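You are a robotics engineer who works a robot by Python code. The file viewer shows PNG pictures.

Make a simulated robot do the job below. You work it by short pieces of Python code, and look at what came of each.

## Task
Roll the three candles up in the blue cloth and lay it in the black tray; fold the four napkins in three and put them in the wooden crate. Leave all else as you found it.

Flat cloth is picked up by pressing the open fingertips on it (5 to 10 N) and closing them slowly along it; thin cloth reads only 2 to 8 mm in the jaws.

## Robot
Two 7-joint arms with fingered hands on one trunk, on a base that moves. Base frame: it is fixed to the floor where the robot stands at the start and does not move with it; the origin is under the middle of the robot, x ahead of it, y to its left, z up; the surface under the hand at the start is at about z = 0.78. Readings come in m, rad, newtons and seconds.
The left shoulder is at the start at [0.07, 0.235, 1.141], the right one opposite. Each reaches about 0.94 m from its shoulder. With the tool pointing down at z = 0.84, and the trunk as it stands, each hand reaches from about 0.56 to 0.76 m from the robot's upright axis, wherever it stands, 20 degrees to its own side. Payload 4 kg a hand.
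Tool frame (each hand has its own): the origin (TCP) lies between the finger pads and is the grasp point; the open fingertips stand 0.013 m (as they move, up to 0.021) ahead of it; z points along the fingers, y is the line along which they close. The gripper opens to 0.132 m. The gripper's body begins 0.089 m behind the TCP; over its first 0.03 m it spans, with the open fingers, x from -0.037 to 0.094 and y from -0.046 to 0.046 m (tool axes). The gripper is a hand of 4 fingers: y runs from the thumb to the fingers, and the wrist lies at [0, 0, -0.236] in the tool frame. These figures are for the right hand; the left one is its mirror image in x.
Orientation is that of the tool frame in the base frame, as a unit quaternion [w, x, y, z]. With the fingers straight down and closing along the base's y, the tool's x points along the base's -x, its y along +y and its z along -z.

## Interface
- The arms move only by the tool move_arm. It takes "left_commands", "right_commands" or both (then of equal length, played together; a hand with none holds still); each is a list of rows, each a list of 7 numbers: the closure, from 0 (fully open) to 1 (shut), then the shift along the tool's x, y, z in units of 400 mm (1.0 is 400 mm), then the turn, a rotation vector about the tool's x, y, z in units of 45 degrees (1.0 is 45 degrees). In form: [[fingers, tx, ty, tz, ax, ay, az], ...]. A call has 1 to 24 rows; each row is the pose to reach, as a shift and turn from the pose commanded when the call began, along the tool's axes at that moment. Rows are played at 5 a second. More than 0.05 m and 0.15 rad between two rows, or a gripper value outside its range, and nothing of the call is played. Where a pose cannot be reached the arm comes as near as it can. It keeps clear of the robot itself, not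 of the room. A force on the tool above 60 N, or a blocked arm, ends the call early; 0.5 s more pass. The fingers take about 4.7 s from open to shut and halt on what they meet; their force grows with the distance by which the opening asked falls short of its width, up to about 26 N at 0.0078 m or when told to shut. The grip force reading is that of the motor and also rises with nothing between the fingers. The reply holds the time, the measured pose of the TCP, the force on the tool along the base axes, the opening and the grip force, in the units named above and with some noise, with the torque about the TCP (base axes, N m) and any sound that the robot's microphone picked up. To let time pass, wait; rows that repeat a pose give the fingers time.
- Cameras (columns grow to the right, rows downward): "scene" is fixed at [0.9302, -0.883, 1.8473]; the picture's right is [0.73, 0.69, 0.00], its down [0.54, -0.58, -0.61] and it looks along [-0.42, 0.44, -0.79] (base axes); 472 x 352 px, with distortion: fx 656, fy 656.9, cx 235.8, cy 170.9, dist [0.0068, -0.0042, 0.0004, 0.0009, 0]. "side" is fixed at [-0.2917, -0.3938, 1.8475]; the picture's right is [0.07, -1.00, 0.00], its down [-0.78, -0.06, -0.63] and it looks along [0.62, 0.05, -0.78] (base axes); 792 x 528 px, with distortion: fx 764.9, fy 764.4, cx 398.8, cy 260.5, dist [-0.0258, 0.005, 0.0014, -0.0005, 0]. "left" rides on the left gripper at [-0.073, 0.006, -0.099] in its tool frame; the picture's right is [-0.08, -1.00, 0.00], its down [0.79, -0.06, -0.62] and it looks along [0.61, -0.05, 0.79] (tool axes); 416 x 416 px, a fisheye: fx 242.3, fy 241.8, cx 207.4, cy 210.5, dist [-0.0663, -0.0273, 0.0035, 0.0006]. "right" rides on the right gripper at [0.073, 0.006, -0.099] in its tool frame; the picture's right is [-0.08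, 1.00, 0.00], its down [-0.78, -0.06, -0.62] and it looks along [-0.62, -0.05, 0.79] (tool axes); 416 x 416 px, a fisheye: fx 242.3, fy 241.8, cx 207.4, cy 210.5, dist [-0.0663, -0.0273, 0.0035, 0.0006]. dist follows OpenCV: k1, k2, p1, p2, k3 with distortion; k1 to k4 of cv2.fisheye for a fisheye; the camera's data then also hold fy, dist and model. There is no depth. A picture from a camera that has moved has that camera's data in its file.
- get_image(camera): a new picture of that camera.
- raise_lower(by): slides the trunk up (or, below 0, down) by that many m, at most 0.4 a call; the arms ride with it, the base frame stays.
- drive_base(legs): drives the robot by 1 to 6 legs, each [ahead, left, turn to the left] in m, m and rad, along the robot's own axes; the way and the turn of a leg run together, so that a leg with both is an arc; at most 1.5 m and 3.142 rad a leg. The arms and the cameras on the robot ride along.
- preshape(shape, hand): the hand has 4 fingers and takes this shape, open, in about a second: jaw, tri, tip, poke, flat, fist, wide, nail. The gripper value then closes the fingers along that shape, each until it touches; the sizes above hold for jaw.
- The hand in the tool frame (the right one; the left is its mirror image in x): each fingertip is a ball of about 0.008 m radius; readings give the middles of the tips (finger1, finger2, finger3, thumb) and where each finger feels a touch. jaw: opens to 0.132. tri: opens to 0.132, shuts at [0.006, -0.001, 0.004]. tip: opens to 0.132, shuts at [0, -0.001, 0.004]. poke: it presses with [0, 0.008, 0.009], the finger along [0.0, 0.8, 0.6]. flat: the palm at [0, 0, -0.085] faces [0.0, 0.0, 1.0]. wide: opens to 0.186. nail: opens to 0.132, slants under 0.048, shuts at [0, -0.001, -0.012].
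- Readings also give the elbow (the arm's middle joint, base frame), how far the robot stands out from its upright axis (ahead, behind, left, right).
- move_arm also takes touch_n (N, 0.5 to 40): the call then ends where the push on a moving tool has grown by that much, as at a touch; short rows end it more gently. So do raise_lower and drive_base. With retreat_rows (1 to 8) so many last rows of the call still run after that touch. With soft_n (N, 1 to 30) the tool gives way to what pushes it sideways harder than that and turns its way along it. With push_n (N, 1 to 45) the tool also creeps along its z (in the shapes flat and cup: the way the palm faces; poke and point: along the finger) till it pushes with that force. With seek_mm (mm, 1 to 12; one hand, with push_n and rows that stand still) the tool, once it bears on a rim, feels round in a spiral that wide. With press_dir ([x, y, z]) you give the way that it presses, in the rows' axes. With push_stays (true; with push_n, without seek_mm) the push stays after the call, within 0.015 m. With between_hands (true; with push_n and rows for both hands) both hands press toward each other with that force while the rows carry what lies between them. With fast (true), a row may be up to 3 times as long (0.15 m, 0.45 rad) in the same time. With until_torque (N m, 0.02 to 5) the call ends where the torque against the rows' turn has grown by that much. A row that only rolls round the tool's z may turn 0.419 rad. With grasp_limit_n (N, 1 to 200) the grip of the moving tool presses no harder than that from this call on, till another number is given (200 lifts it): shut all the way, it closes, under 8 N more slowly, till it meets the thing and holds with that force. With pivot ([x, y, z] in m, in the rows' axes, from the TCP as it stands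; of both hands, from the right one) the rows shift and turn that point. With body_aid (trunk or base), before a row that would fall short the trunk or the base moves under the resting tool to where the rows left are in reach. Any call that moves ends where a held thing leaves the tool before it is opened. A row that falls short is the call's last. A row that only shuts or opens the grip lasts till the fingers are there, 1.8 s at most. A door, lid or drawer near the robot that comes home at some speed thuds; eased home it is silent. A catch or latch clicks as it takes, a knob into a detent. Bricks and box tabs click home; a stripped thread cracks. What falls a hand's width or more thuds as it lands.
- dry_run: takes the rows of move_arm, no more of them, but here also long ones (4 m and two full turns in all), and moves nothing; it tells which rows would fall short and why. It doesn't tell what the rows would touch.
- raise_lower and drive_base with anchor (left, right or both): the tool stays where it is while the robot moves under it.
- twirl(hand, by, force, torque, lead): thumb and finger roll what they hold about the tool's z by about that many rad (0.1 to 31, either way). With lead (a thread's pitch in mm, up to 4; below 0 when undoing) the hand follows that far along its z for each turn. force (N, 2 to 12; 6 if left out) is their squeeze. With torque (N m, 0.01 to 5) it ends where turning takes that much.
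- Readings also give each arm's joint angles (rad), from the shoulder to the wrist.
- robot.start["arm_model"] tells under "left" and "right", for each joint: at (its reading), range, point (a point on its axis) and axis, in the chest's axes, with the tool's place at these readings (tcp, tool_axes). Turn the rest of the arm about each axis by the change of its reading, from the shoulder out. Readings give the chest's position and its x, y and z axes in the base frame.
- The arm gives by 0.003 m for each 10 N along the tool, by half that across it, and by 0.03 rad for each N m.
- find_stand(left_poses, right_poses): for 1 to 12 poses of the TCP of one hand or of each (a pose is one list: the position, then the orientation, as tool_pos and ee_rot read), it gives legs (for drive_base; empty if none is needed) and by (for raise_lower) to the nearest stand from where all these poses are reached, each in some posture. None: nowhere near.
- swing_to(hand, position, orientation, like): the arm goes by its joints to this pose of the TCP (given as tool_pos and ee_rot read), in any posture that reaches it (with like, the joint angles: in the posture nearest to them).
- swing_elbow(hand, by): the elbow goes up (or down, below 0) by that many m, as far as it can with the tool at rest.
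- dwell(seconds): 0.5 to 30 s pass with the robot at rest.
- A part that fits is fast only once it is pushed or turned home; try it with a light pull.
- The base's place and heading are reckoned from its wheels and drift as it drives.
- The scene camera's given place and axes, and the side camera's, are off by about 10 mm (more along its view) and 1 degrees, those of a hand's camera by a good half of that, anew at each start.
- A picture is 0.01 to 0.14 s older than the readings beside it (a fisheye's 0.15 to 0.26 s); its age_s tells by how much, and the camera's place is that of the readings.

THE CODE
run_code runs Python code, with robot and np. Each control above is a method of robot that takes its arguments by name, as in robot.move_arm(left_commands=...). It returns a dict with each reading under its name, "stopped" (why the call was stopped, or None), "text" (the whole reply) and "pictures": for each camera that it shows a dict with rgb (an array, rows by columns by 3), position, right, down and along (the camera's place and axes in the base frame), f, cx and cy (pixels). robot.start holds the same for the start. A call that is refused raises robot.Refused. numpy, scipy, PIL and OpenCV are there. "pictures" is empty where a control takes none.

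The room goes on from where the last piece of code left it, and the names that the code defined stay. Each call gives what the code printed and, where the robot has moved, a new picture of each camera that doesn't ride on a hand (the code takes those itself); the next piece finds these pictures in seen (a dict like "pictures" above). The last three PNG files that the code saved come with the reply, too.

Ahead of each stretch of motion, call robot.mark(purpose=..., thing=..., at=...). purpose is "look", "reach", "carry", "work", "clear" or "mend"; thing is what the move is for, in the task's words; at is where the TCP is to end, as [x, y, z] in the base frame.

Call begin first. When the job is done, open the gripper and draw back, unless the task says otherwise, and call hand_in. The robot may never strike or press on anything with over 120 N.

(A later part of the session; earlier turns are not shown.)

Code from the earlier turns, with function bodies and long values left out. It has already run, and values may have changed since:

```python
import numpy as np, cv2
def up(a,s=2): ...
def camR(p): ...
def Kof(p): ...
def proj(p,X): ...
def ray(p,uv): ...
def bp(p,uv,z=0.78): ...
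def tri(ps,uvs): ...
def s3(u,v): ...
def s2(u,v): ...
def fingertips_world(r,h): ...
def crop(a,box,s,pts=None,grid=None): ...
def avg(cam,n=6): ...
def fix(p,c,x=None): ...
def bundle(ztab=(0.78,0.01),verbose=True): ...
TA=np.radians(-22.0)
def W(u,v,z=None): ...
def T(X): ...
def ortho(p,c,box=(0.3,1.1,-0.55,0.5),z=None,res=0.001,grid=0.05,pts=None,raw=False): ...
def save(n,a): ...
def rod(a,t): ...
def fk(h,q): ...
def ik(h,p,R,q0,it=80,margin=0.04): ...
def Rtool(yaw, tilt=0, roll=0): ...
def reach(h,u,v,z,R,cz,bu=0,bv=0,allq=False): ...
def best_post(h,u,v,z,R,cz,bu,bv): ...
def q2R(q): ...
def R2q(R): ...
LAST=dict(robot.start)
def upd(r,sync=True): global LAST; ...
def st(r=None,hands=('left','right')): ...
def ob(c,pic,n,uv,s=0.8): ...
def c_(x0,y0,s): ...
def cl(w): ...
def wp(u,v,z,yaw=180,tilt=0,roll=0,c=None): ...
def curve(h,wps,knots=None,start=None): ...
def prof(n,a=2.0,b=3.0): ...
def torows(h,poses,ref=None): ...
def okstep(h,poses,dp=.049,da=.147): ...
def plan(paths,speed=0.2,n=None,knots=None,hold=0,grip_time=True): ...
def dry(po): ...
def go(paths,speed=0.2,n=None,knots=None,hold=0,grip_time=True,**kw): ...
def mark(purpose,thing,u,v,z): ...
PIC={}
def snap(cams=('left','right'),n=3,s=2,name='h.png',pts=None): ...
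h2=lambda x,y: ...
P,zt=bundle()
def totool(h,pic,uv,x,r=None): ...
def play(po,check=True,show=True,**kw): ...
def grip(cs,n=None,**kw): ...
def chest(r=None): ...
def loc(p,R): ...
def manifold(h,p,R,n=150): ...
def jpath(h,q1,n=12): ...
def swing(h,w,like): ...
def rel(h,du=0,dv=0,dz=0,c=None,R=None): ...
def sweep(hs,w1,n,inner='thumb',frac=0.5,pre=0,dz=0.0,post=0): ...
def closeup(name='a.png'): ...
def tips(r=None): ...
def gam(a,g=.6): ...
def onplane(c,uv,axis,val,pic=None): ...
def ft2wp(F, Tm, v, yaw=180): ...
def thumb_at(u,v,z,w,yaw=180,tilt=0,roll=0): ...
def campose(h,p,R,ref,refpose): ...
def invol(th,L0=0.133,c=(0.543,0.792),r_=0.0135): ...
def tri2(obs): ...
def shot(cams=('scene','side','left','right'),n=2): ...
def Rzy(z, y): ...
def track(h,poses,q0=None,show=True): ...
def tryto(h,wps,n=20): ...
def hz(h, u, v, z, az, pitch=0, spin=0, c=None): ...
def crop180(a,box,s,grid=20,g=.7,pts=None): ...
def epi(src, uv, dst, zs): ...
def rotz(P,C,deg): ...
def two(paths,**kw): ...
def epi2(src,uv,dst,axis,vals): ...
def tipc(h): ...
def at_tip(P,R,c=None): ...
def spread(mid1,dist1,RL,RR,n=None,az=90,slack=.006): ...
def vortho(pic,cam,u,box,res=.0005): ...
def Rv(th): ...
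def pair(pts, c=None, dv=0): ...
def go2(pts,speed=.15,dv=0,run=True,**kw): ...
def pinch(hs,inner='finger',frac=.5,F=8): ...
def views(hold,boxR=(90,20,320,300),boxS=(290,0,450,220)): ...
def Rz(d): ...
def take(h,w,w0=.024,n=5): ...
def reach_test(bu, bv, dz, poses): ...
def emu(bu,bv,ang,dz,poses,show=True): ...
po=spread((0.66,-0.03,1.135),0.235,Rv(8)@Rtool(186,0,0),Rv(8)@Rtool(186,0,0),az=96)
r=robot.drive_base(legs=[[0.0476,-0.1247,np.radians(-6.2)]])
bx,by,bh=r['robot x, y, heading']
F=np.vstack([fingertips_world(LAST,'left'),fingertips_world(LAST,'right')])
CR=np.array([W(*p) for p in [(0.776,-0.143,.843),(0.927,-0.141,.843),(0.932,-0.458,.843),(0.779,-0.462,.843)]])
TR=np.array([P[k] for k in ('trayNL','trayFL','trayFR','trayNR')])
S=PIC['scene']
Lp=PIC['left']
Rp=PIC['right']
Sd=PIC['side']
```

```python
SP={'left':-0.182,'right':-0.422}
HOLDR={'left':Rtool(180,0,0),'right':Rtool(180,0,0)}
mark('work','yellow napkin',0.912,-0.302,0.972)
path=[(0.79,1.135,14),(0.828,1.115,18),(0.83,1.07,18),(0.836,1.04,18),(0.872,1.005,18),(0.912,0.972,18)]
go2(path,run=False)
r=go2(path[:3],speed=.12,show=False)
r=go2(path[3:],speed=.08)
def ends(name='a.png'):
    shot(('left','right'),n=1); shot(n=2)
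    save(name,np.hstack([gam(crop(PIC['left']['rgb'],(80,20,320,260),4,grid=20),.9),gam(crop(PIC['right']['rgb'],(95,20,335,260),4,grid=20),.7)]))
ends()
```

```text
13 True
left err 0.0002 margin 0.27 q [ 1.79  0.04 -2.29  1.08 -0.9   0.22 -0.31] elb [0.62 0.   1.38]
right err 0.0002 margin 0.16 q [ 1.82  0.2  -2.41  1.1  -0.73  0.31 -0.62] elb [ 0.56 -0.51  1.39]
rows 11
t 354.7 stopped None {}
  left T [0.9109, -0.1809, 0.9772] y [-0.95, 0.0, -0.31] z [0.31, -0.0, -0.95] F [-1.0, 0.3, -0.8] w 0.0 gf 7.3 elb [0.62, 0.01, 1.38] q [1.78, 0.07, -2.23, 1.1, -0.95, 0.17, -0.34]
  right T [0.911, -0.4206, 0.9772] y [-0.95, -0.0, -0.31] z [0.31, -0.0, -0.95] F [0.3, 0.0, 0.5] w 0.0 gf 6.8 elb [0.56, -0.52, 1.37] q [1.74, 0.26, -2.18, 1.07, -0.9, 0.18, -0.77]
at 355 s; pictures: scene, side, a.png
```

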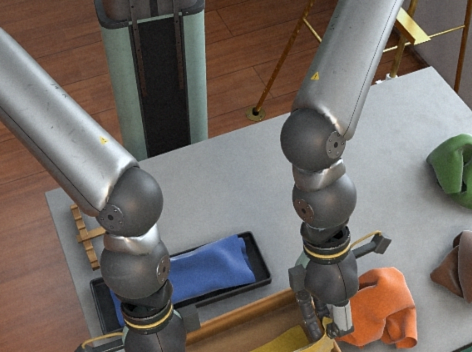

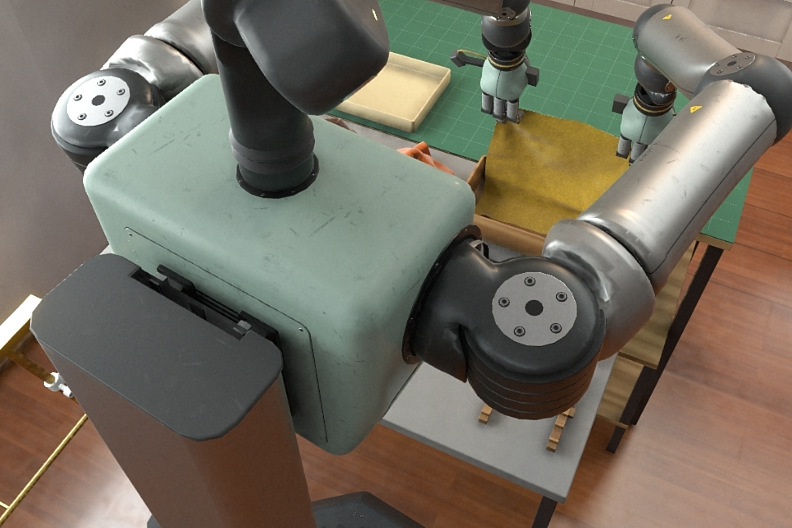

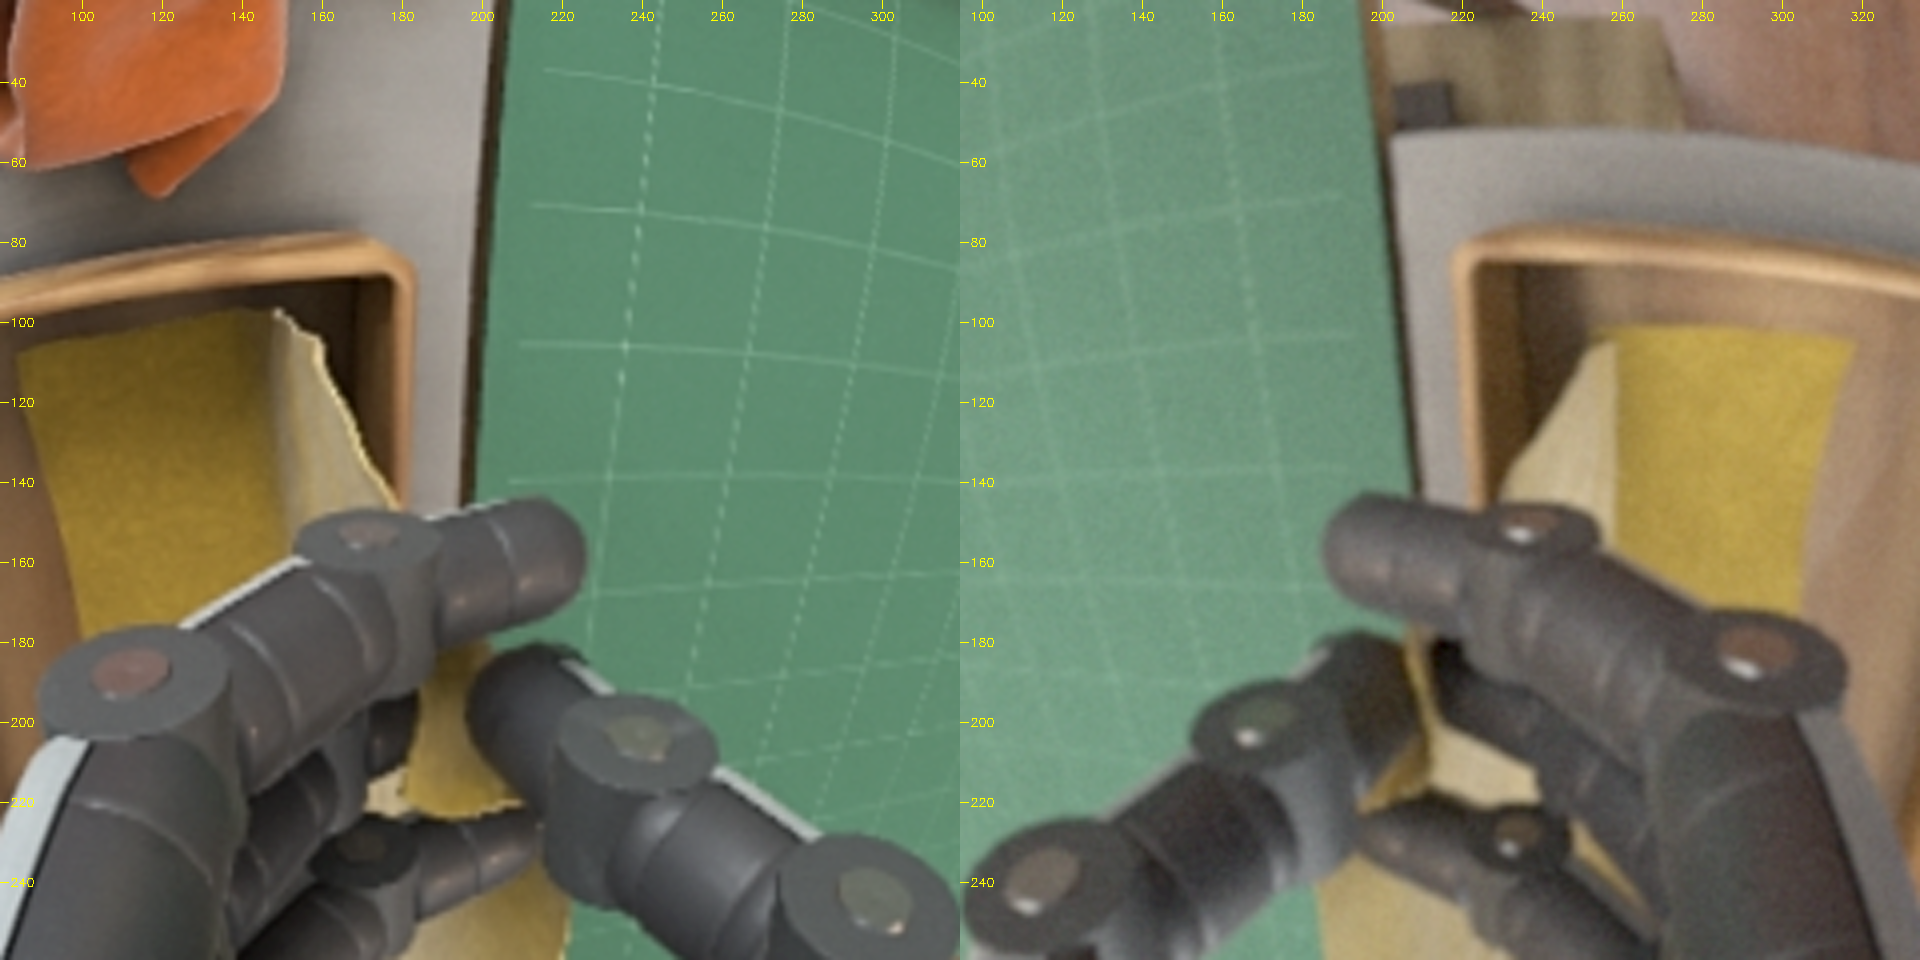

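```python
print('left: hem',onplane('left',np.array([[83.5,108],[100,175],[145,97]]),'z',.789).round(3).tolist(),'rim',onplane('left',np.array([[178,89],[80,99]]),'z',.843).round(3).tolist())
print('right: hem',onplane('right',np.array([[318.5,104.5],[305,165],[255,101]]),'z',.789).round(3).tolist(),'rim',onplane('right',np.array([[223,86],[334,95]]),'z',.843).round(3).tolist())
def cortho(z=.795,name='o.png',cams=('left','right')):
    save(name,np.hstack([gam(ortho(PIC[c],c,(0.755,0.95,-0.48,-0.12),z=z,res=.0004,grid=.02),.75) for c in cams]))
cortho(.789)
```

```text
left: hem [[0.818, -0.165, 0.789], [0.83, -0.262, 0.789], [0.894, -0.162, 0.789]] rim [[0.923, -0.144, 0.843], [0.825, -0.144, 0.843]]
right: hem [[0.83, -0.44, 0.789], [0.841, -0.355, 0.789], [0.908, -0.436, 0.789]] rim [[0.932, -0.462, 0.843], [0.821, -0.463, 0.843]]
at 355 s; pictures: o.png
```

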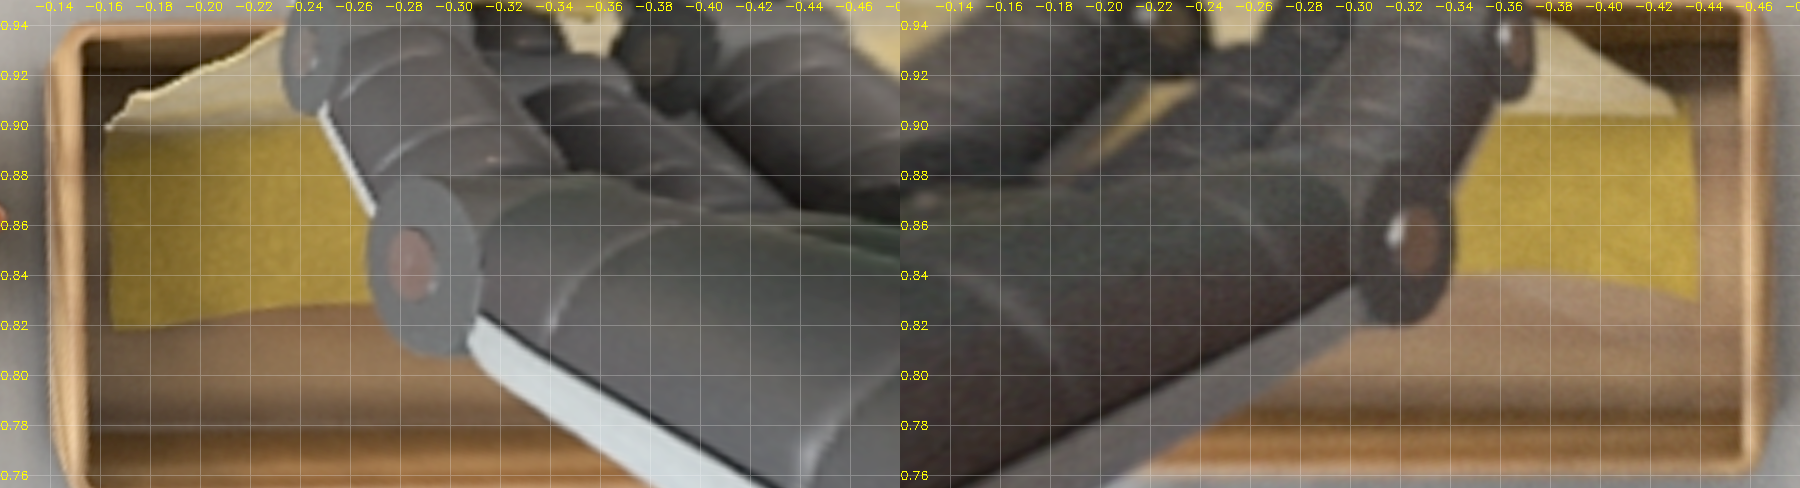

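```python
mark('work','yellow napkin',0.818,-0.302,0.876)
path=[(0.910,0.957,18),(0.87,0.920,18),(0.818,0.876,18)]
r=go2(path,speed=.07)
ends(); cortho(.795)
```

```text
rows 12
t 357.8 stopped None {}
  left T [0.8161, -0.1813, 0.881] y [-0.95, -0.0, -0.31] z [0.31, 0.0, -0.95] F [-0.7, 0.5, -0.3] w 0.0 gf 7.5 elb [0.63, 0.04, 1.33] q [1.63, 0.16, -2.18, 1.41, -0.93, -0.16, -0.19]
  right T [0.8164, -0.4207, 0.8804] y [-0.95, -0.0, -0.31] z [0.31, -0.01, -0.95] F [0.7, 0.2, 0.6] w 0.0 gf 6.9 elb [0.54, -0.58, 1.32] q [1.6, 0.46, -2.13, 1.44, -0.84, -0.15, -0.69]
at 358 s; pictures: scene, side, a.png, o.png
```

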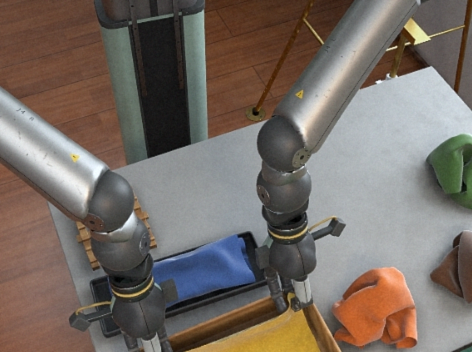

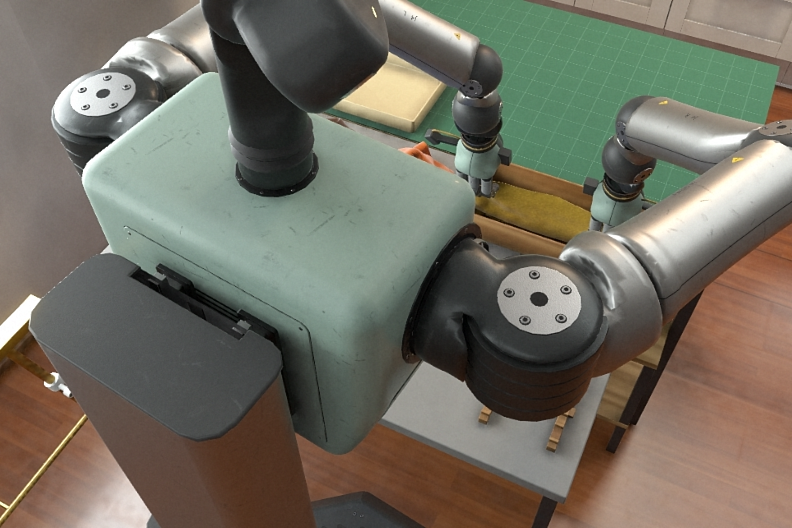

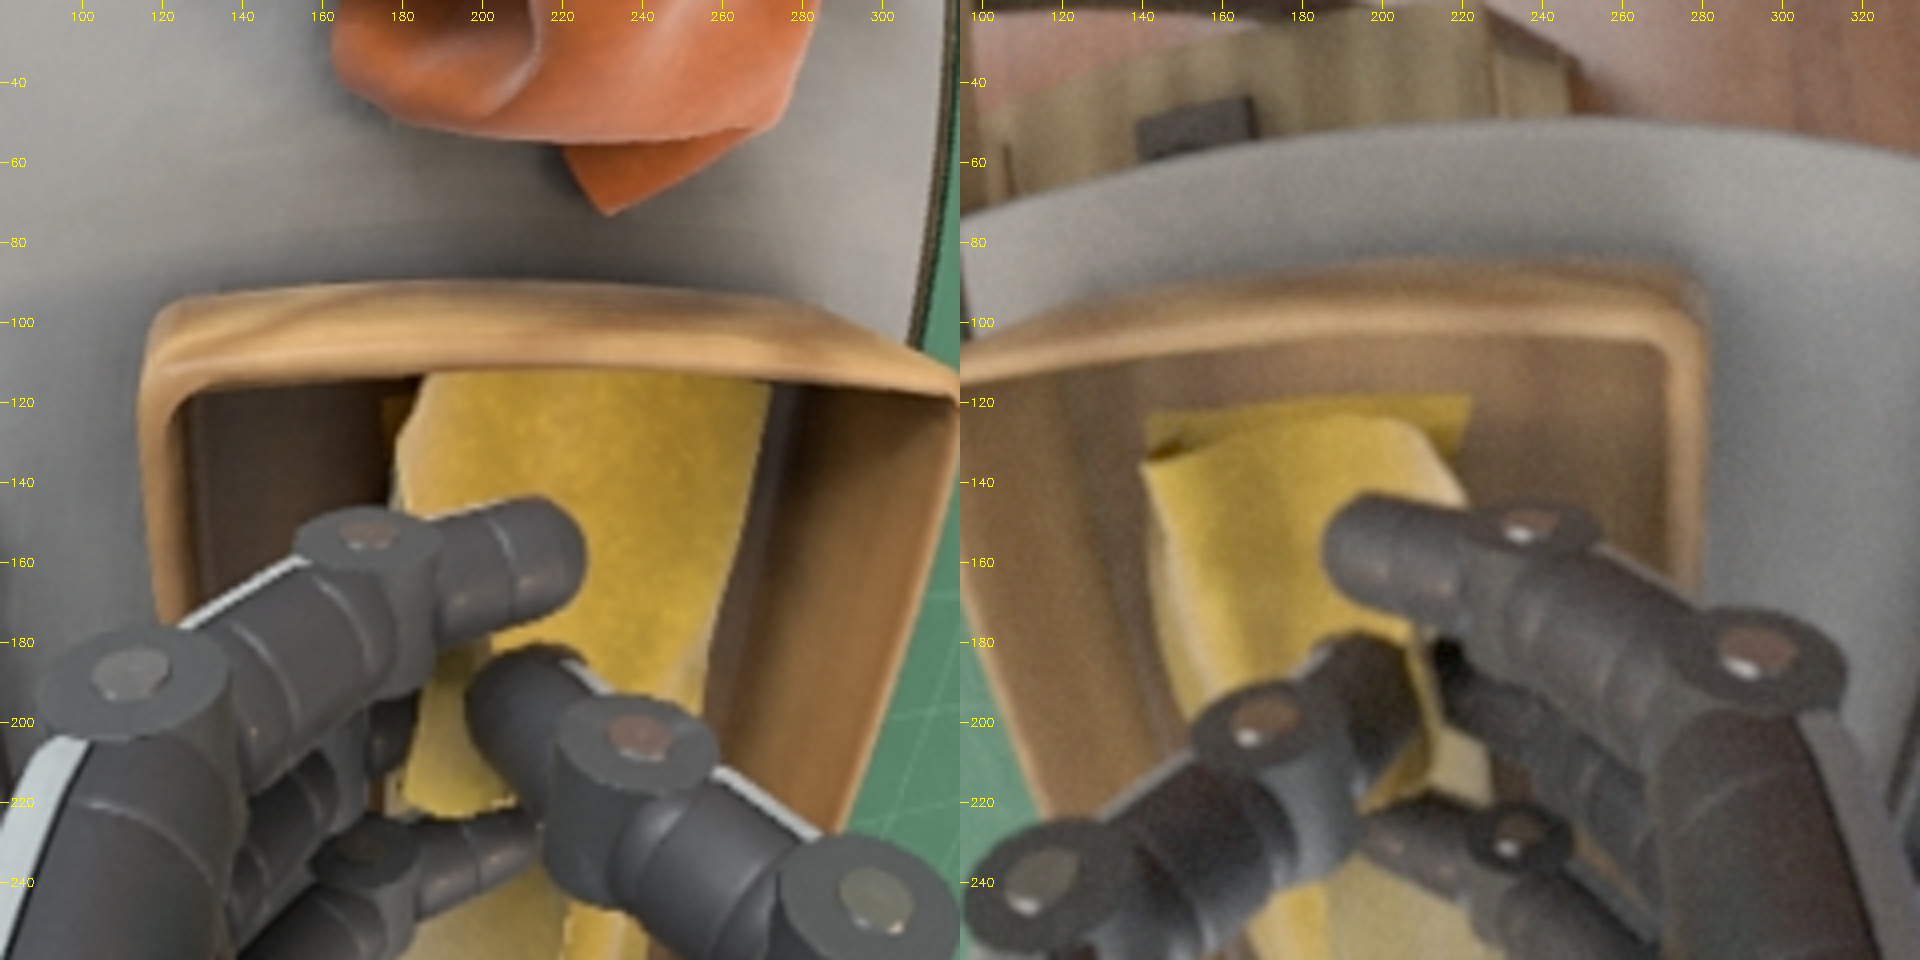

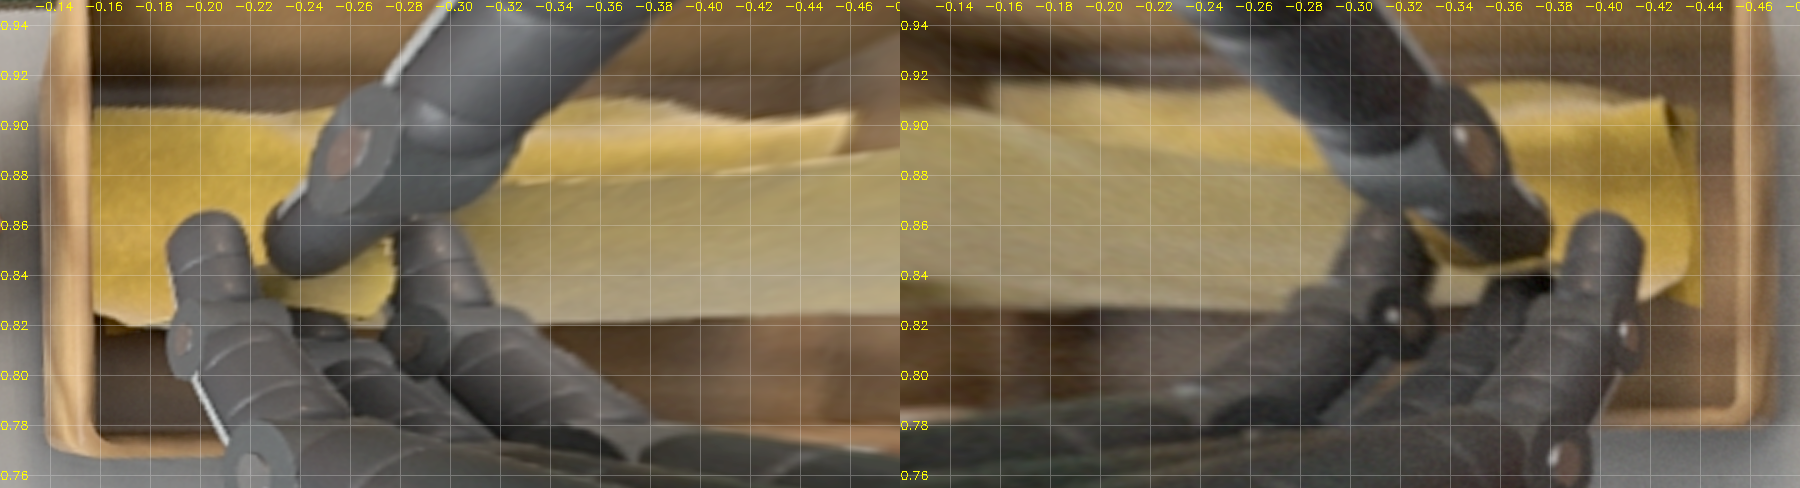

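```python
SP={'left':-0.185,'right':-0.424}
mark('work','yellow napkin',0.882,-0.304,0.833)
path=[(0.82,0.864,15),(0.85,0.85,11),(0.882,0.833,7)]
go2(path,run=False)
r=go2(path,speed=.06,touch_n=4)
ends(); cortho(.80)
```

```text
5 True
left err 0.0003 margin 0.24 q [ 1.42 -0.13 -2.32  0.56 -0.93  0.4  -0.53] elb [ 0.61 -0.06  1.26]
right err 0.0003 margin 0.28 q [ 1.4   0.02 -2.29  0.49 -0.91  0.45 -0.95] elb [ 0.57 -0.44  1.25]
rows 9
t 362.6 stopped None {}
  left T [0.8812, -0.1843, 0.8393] y [-0.99, -0.0, -0.13] z [0.13, -0.0, -0.99] F [-0.6, 0.1, -0.3] w 0.0 gf 6.8 elb [0.61, -0.04, 1.26] q [1.44, -0.09, -2.22, 0.62, -0.97, 0.3, -0.57]
  right T [0.8819, -0.4228, 0.8388] y [-0.99, -0.0, -0.12] z [0.12, -0.0, -0.99] F [0.6, -0.3, 0.2] w 0.0 gf 7.6 elb [0.57, -0.45, 1.26] q [1.43, 0.06, -2.25, 0.57, -0.92, 0.4, -0.94]
at 363 s; pictures: scene, side, a.png, o.png
```

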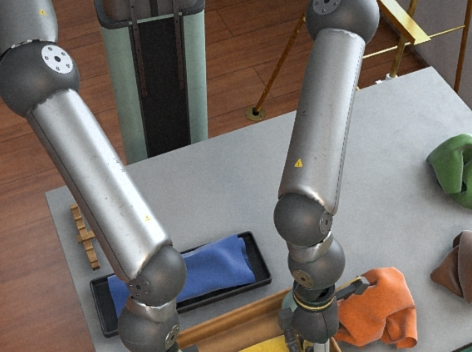

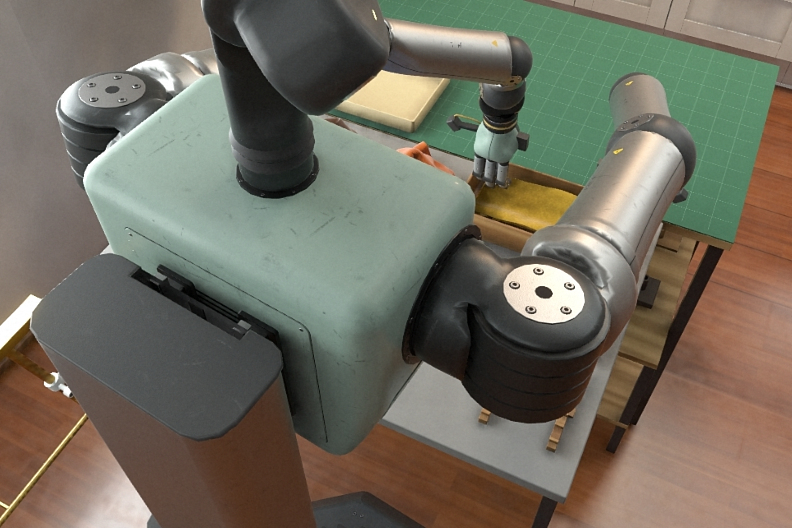

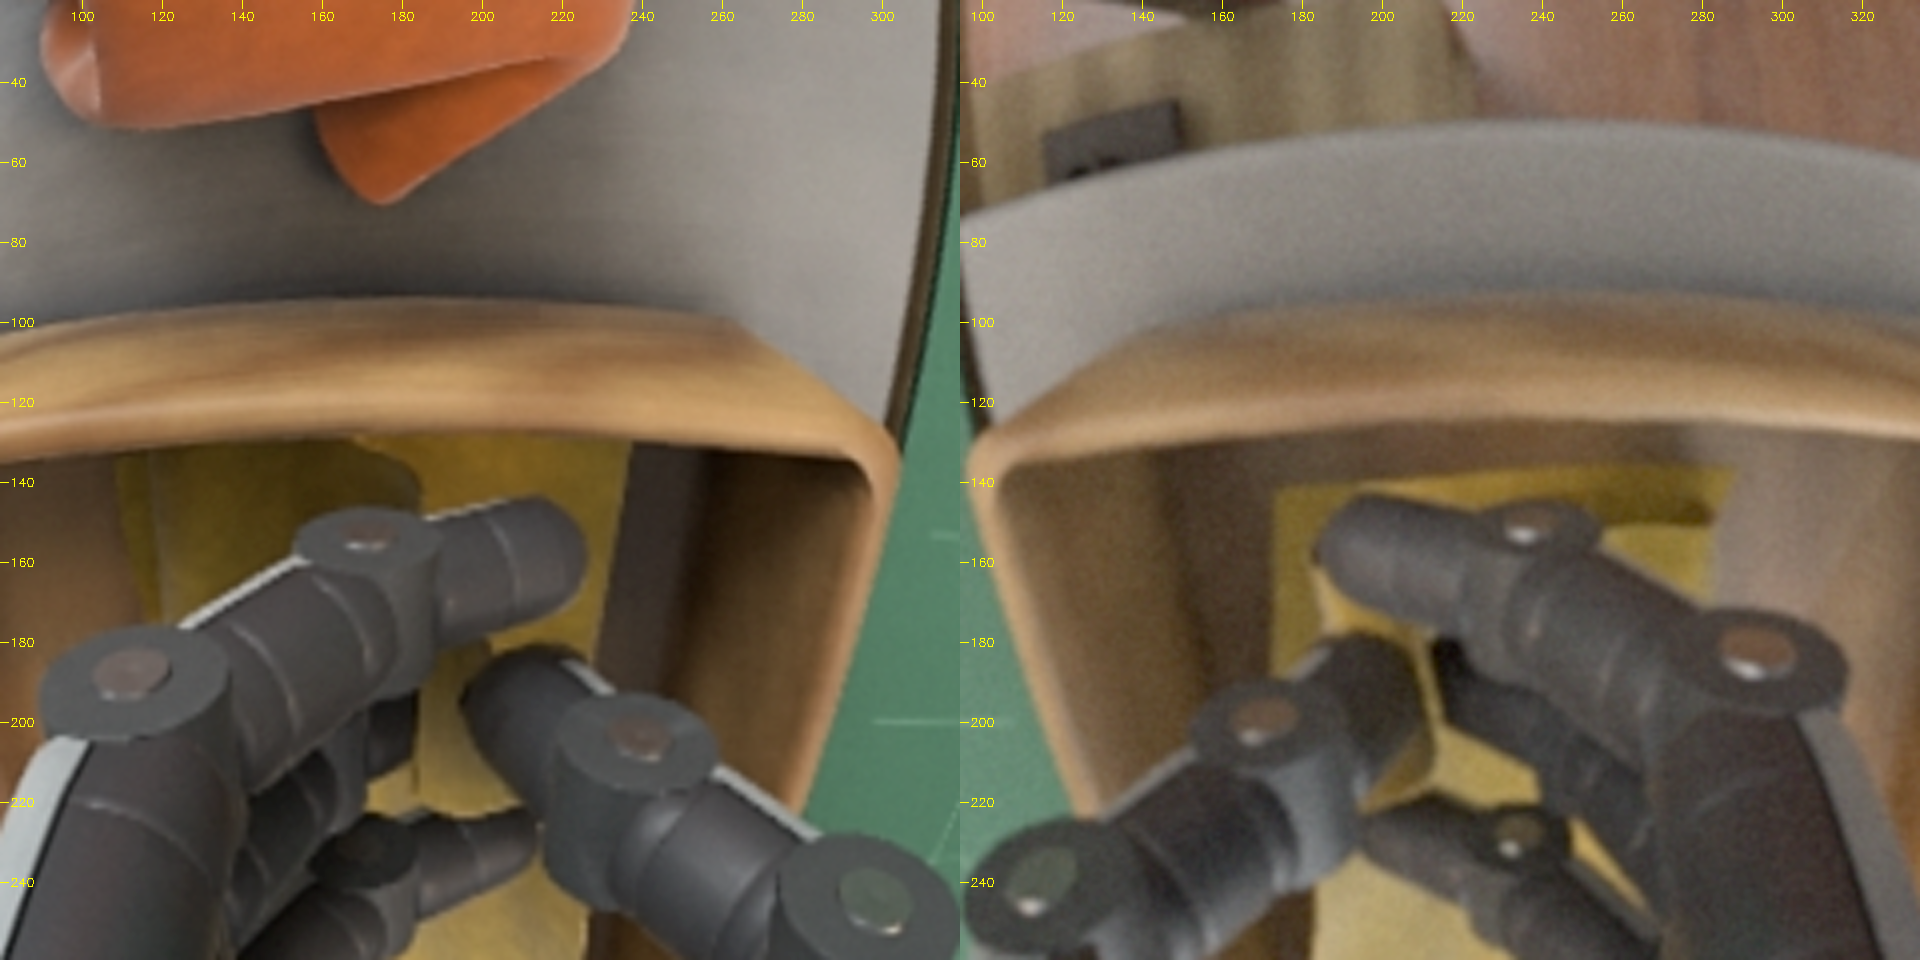

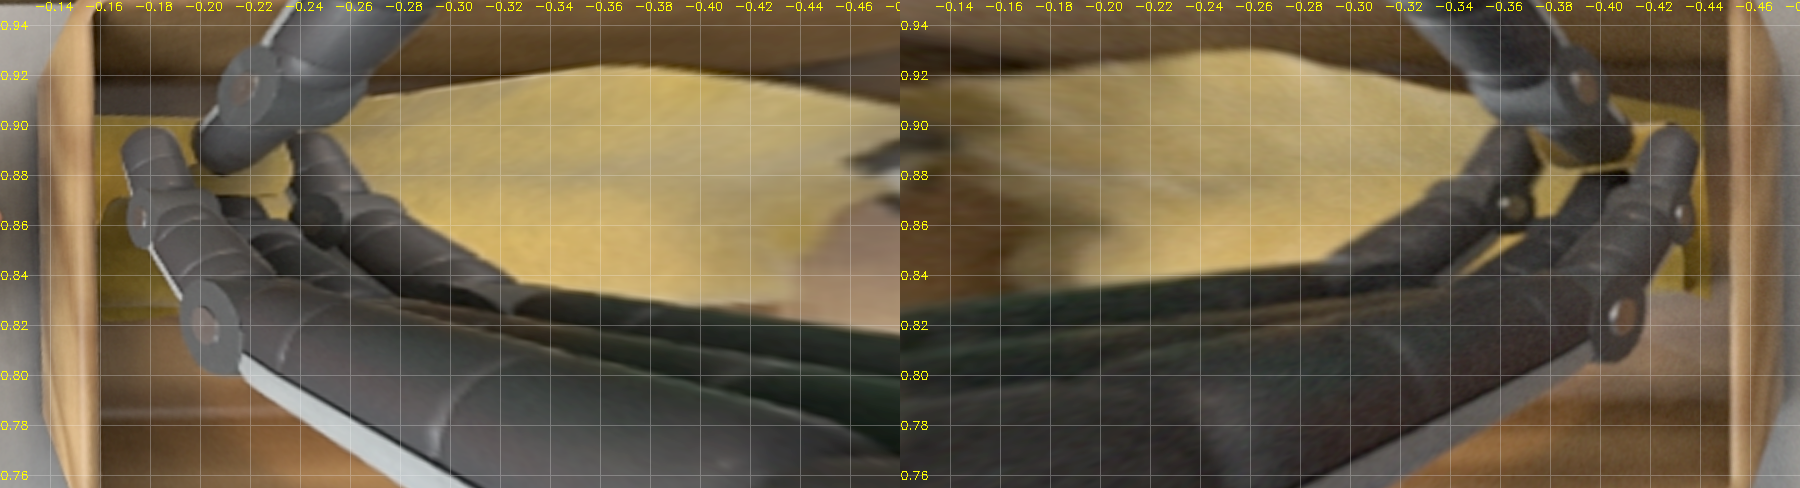

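```python
import inspect
shot(n=2)
save('a.png',np.hstack([up(PIC['left']['rgb'],2),up(PIC['right']['rgb'],2)]))
save('b.png',up(PIC['scene']['rgb'],3))
save('c.png',up(PIC['side']['rgb'],2))
```

```text
at 363 s; pictures: a.png, b.png, c.png
```

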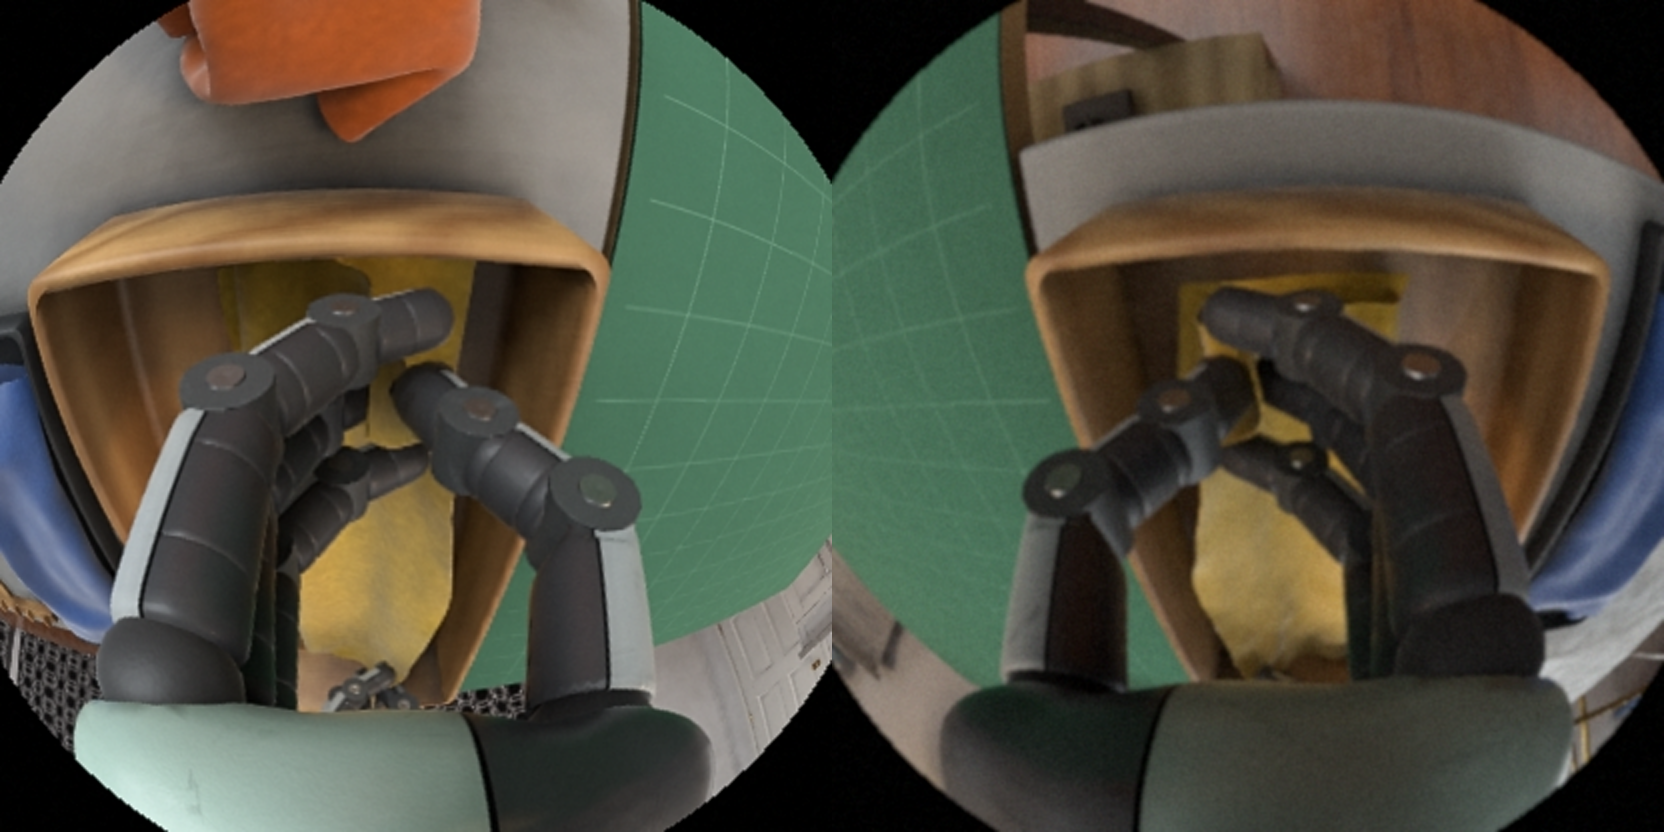

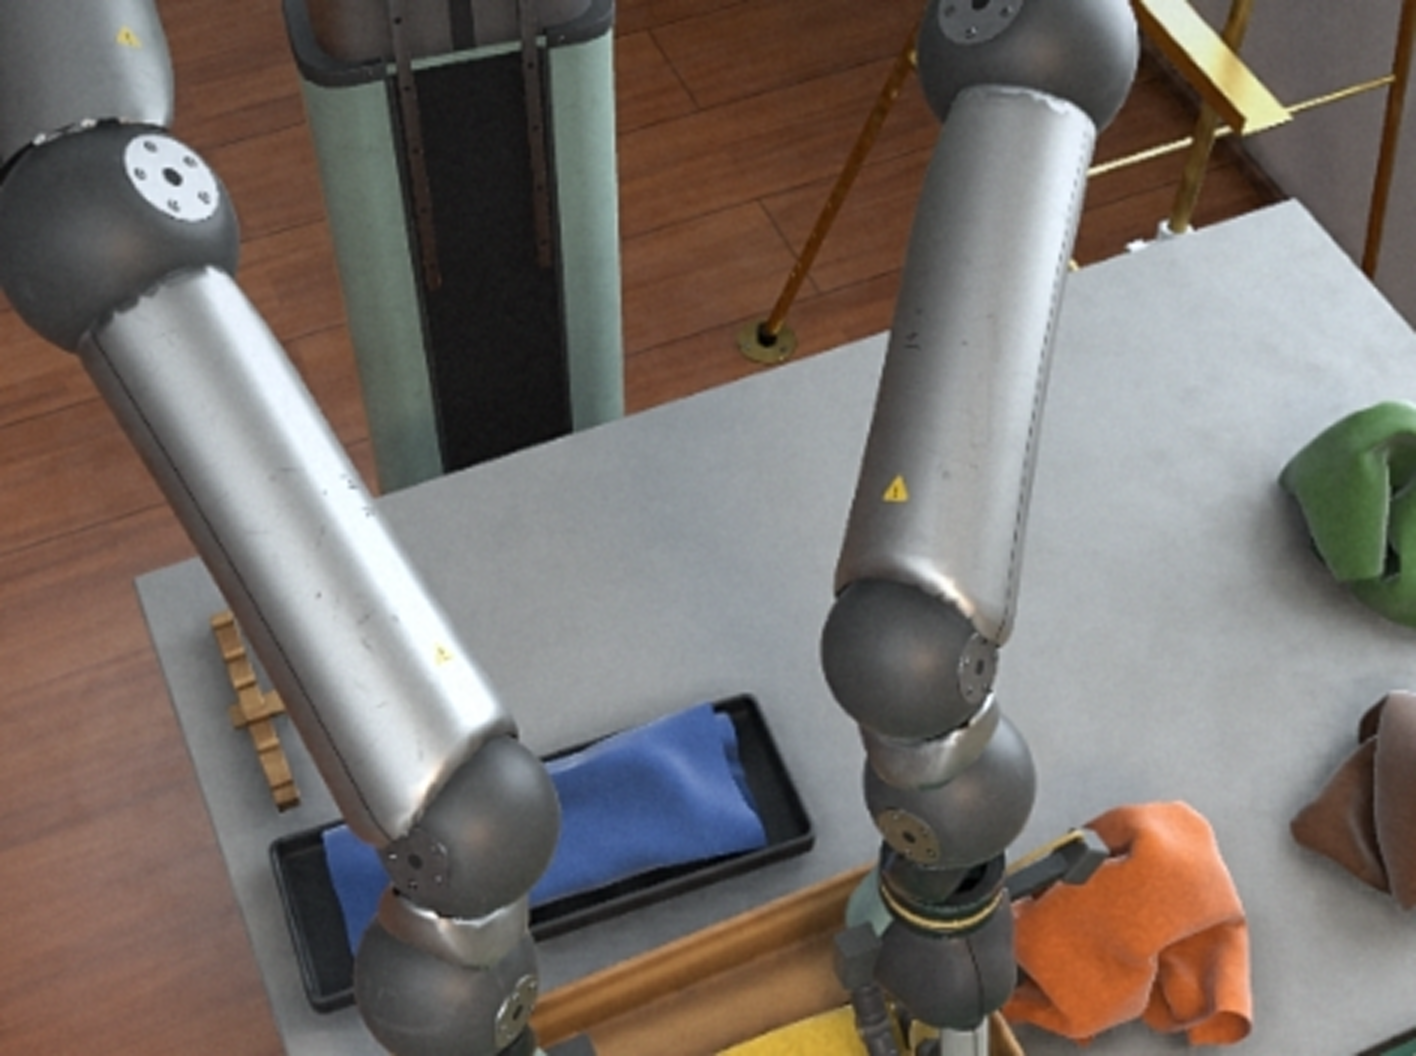

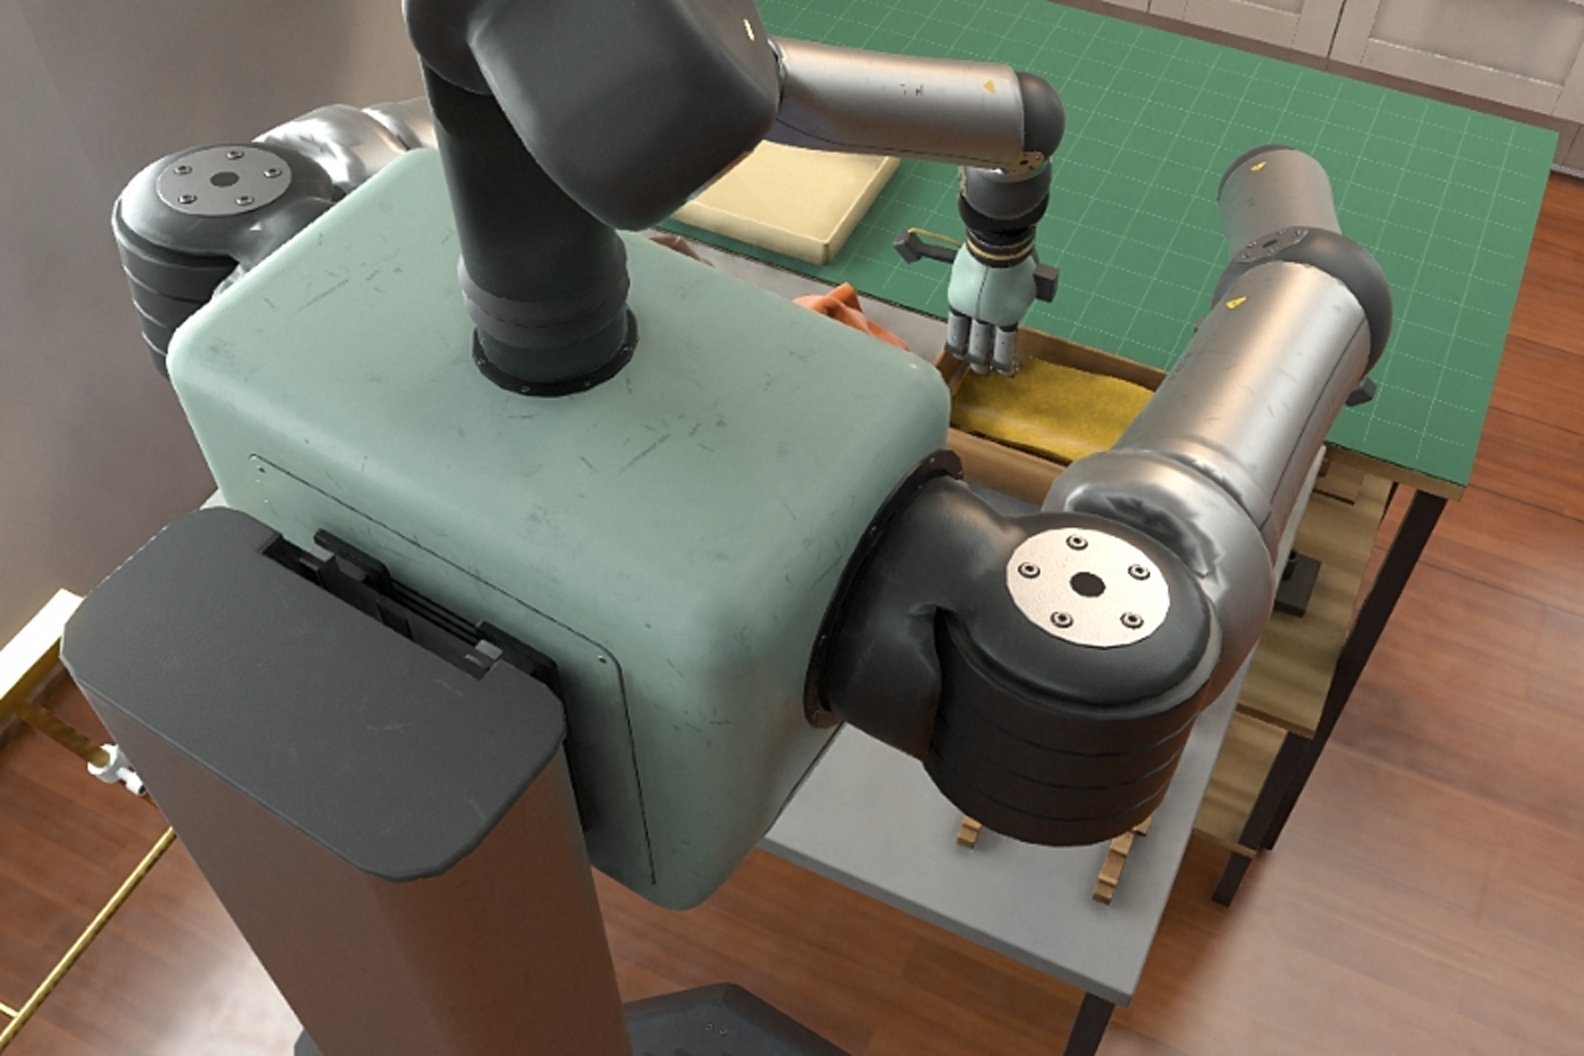

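```python
mark('clear','yellow napkin',0.885,-0.183,0.95)
pts=[(0.884,0.832,7,cl(.006)),(0.886,0.832,7,cl(.012)),(0.888,0.836,7,cl(.017)),(0.892,0.845,7,cl(.022)),(0.897,0.858,7,cl(.027)),(0.900,0.875,8,cl(.031)),(0.899,0.897,9,cl(.035)),(0.895,0.92,10,cl(.036)),(0.89,0.94,10,cl(.036)),(0.886,0.95,10,cl(.036))]
po=pair(pts)
r=play(po)
shot(n=1); shot(n=2)
save('a.png',np.hstack([up(PIC['left']['rgb'],2),up(PIC['right']['rgb'],2)]))
cortho()
```

```text
rows 10
t 366.2 stopped None {}
  left T [0.885, -0.1844, 0.9557] y [-0.99, 0.0, -0.17] z [0.17, 0.0, -0.99] F [-0.7, 0.4, 0.4] w 0.0363 gf 0.1 elb [0.62, 0.0, 1.35] q [1.67, 0.06, -2.08, 0.96, -1.12, 0.21, -0.5]
  right T [0.8861, -0.4227, 0.9548] y [-0.98, -0.0, -0.17] z [0.17, -0.0, -0.98] F [0.5, -0.1, 0.6] w 0.0369 gf 0.1 elb [0.56, -0.51, 1.35] q [1.67, 0.23, -2.1, 0.94, -1.06, 0.26, -0.88]
at 366 s; pictures: scene, side, a.png, o.png
```

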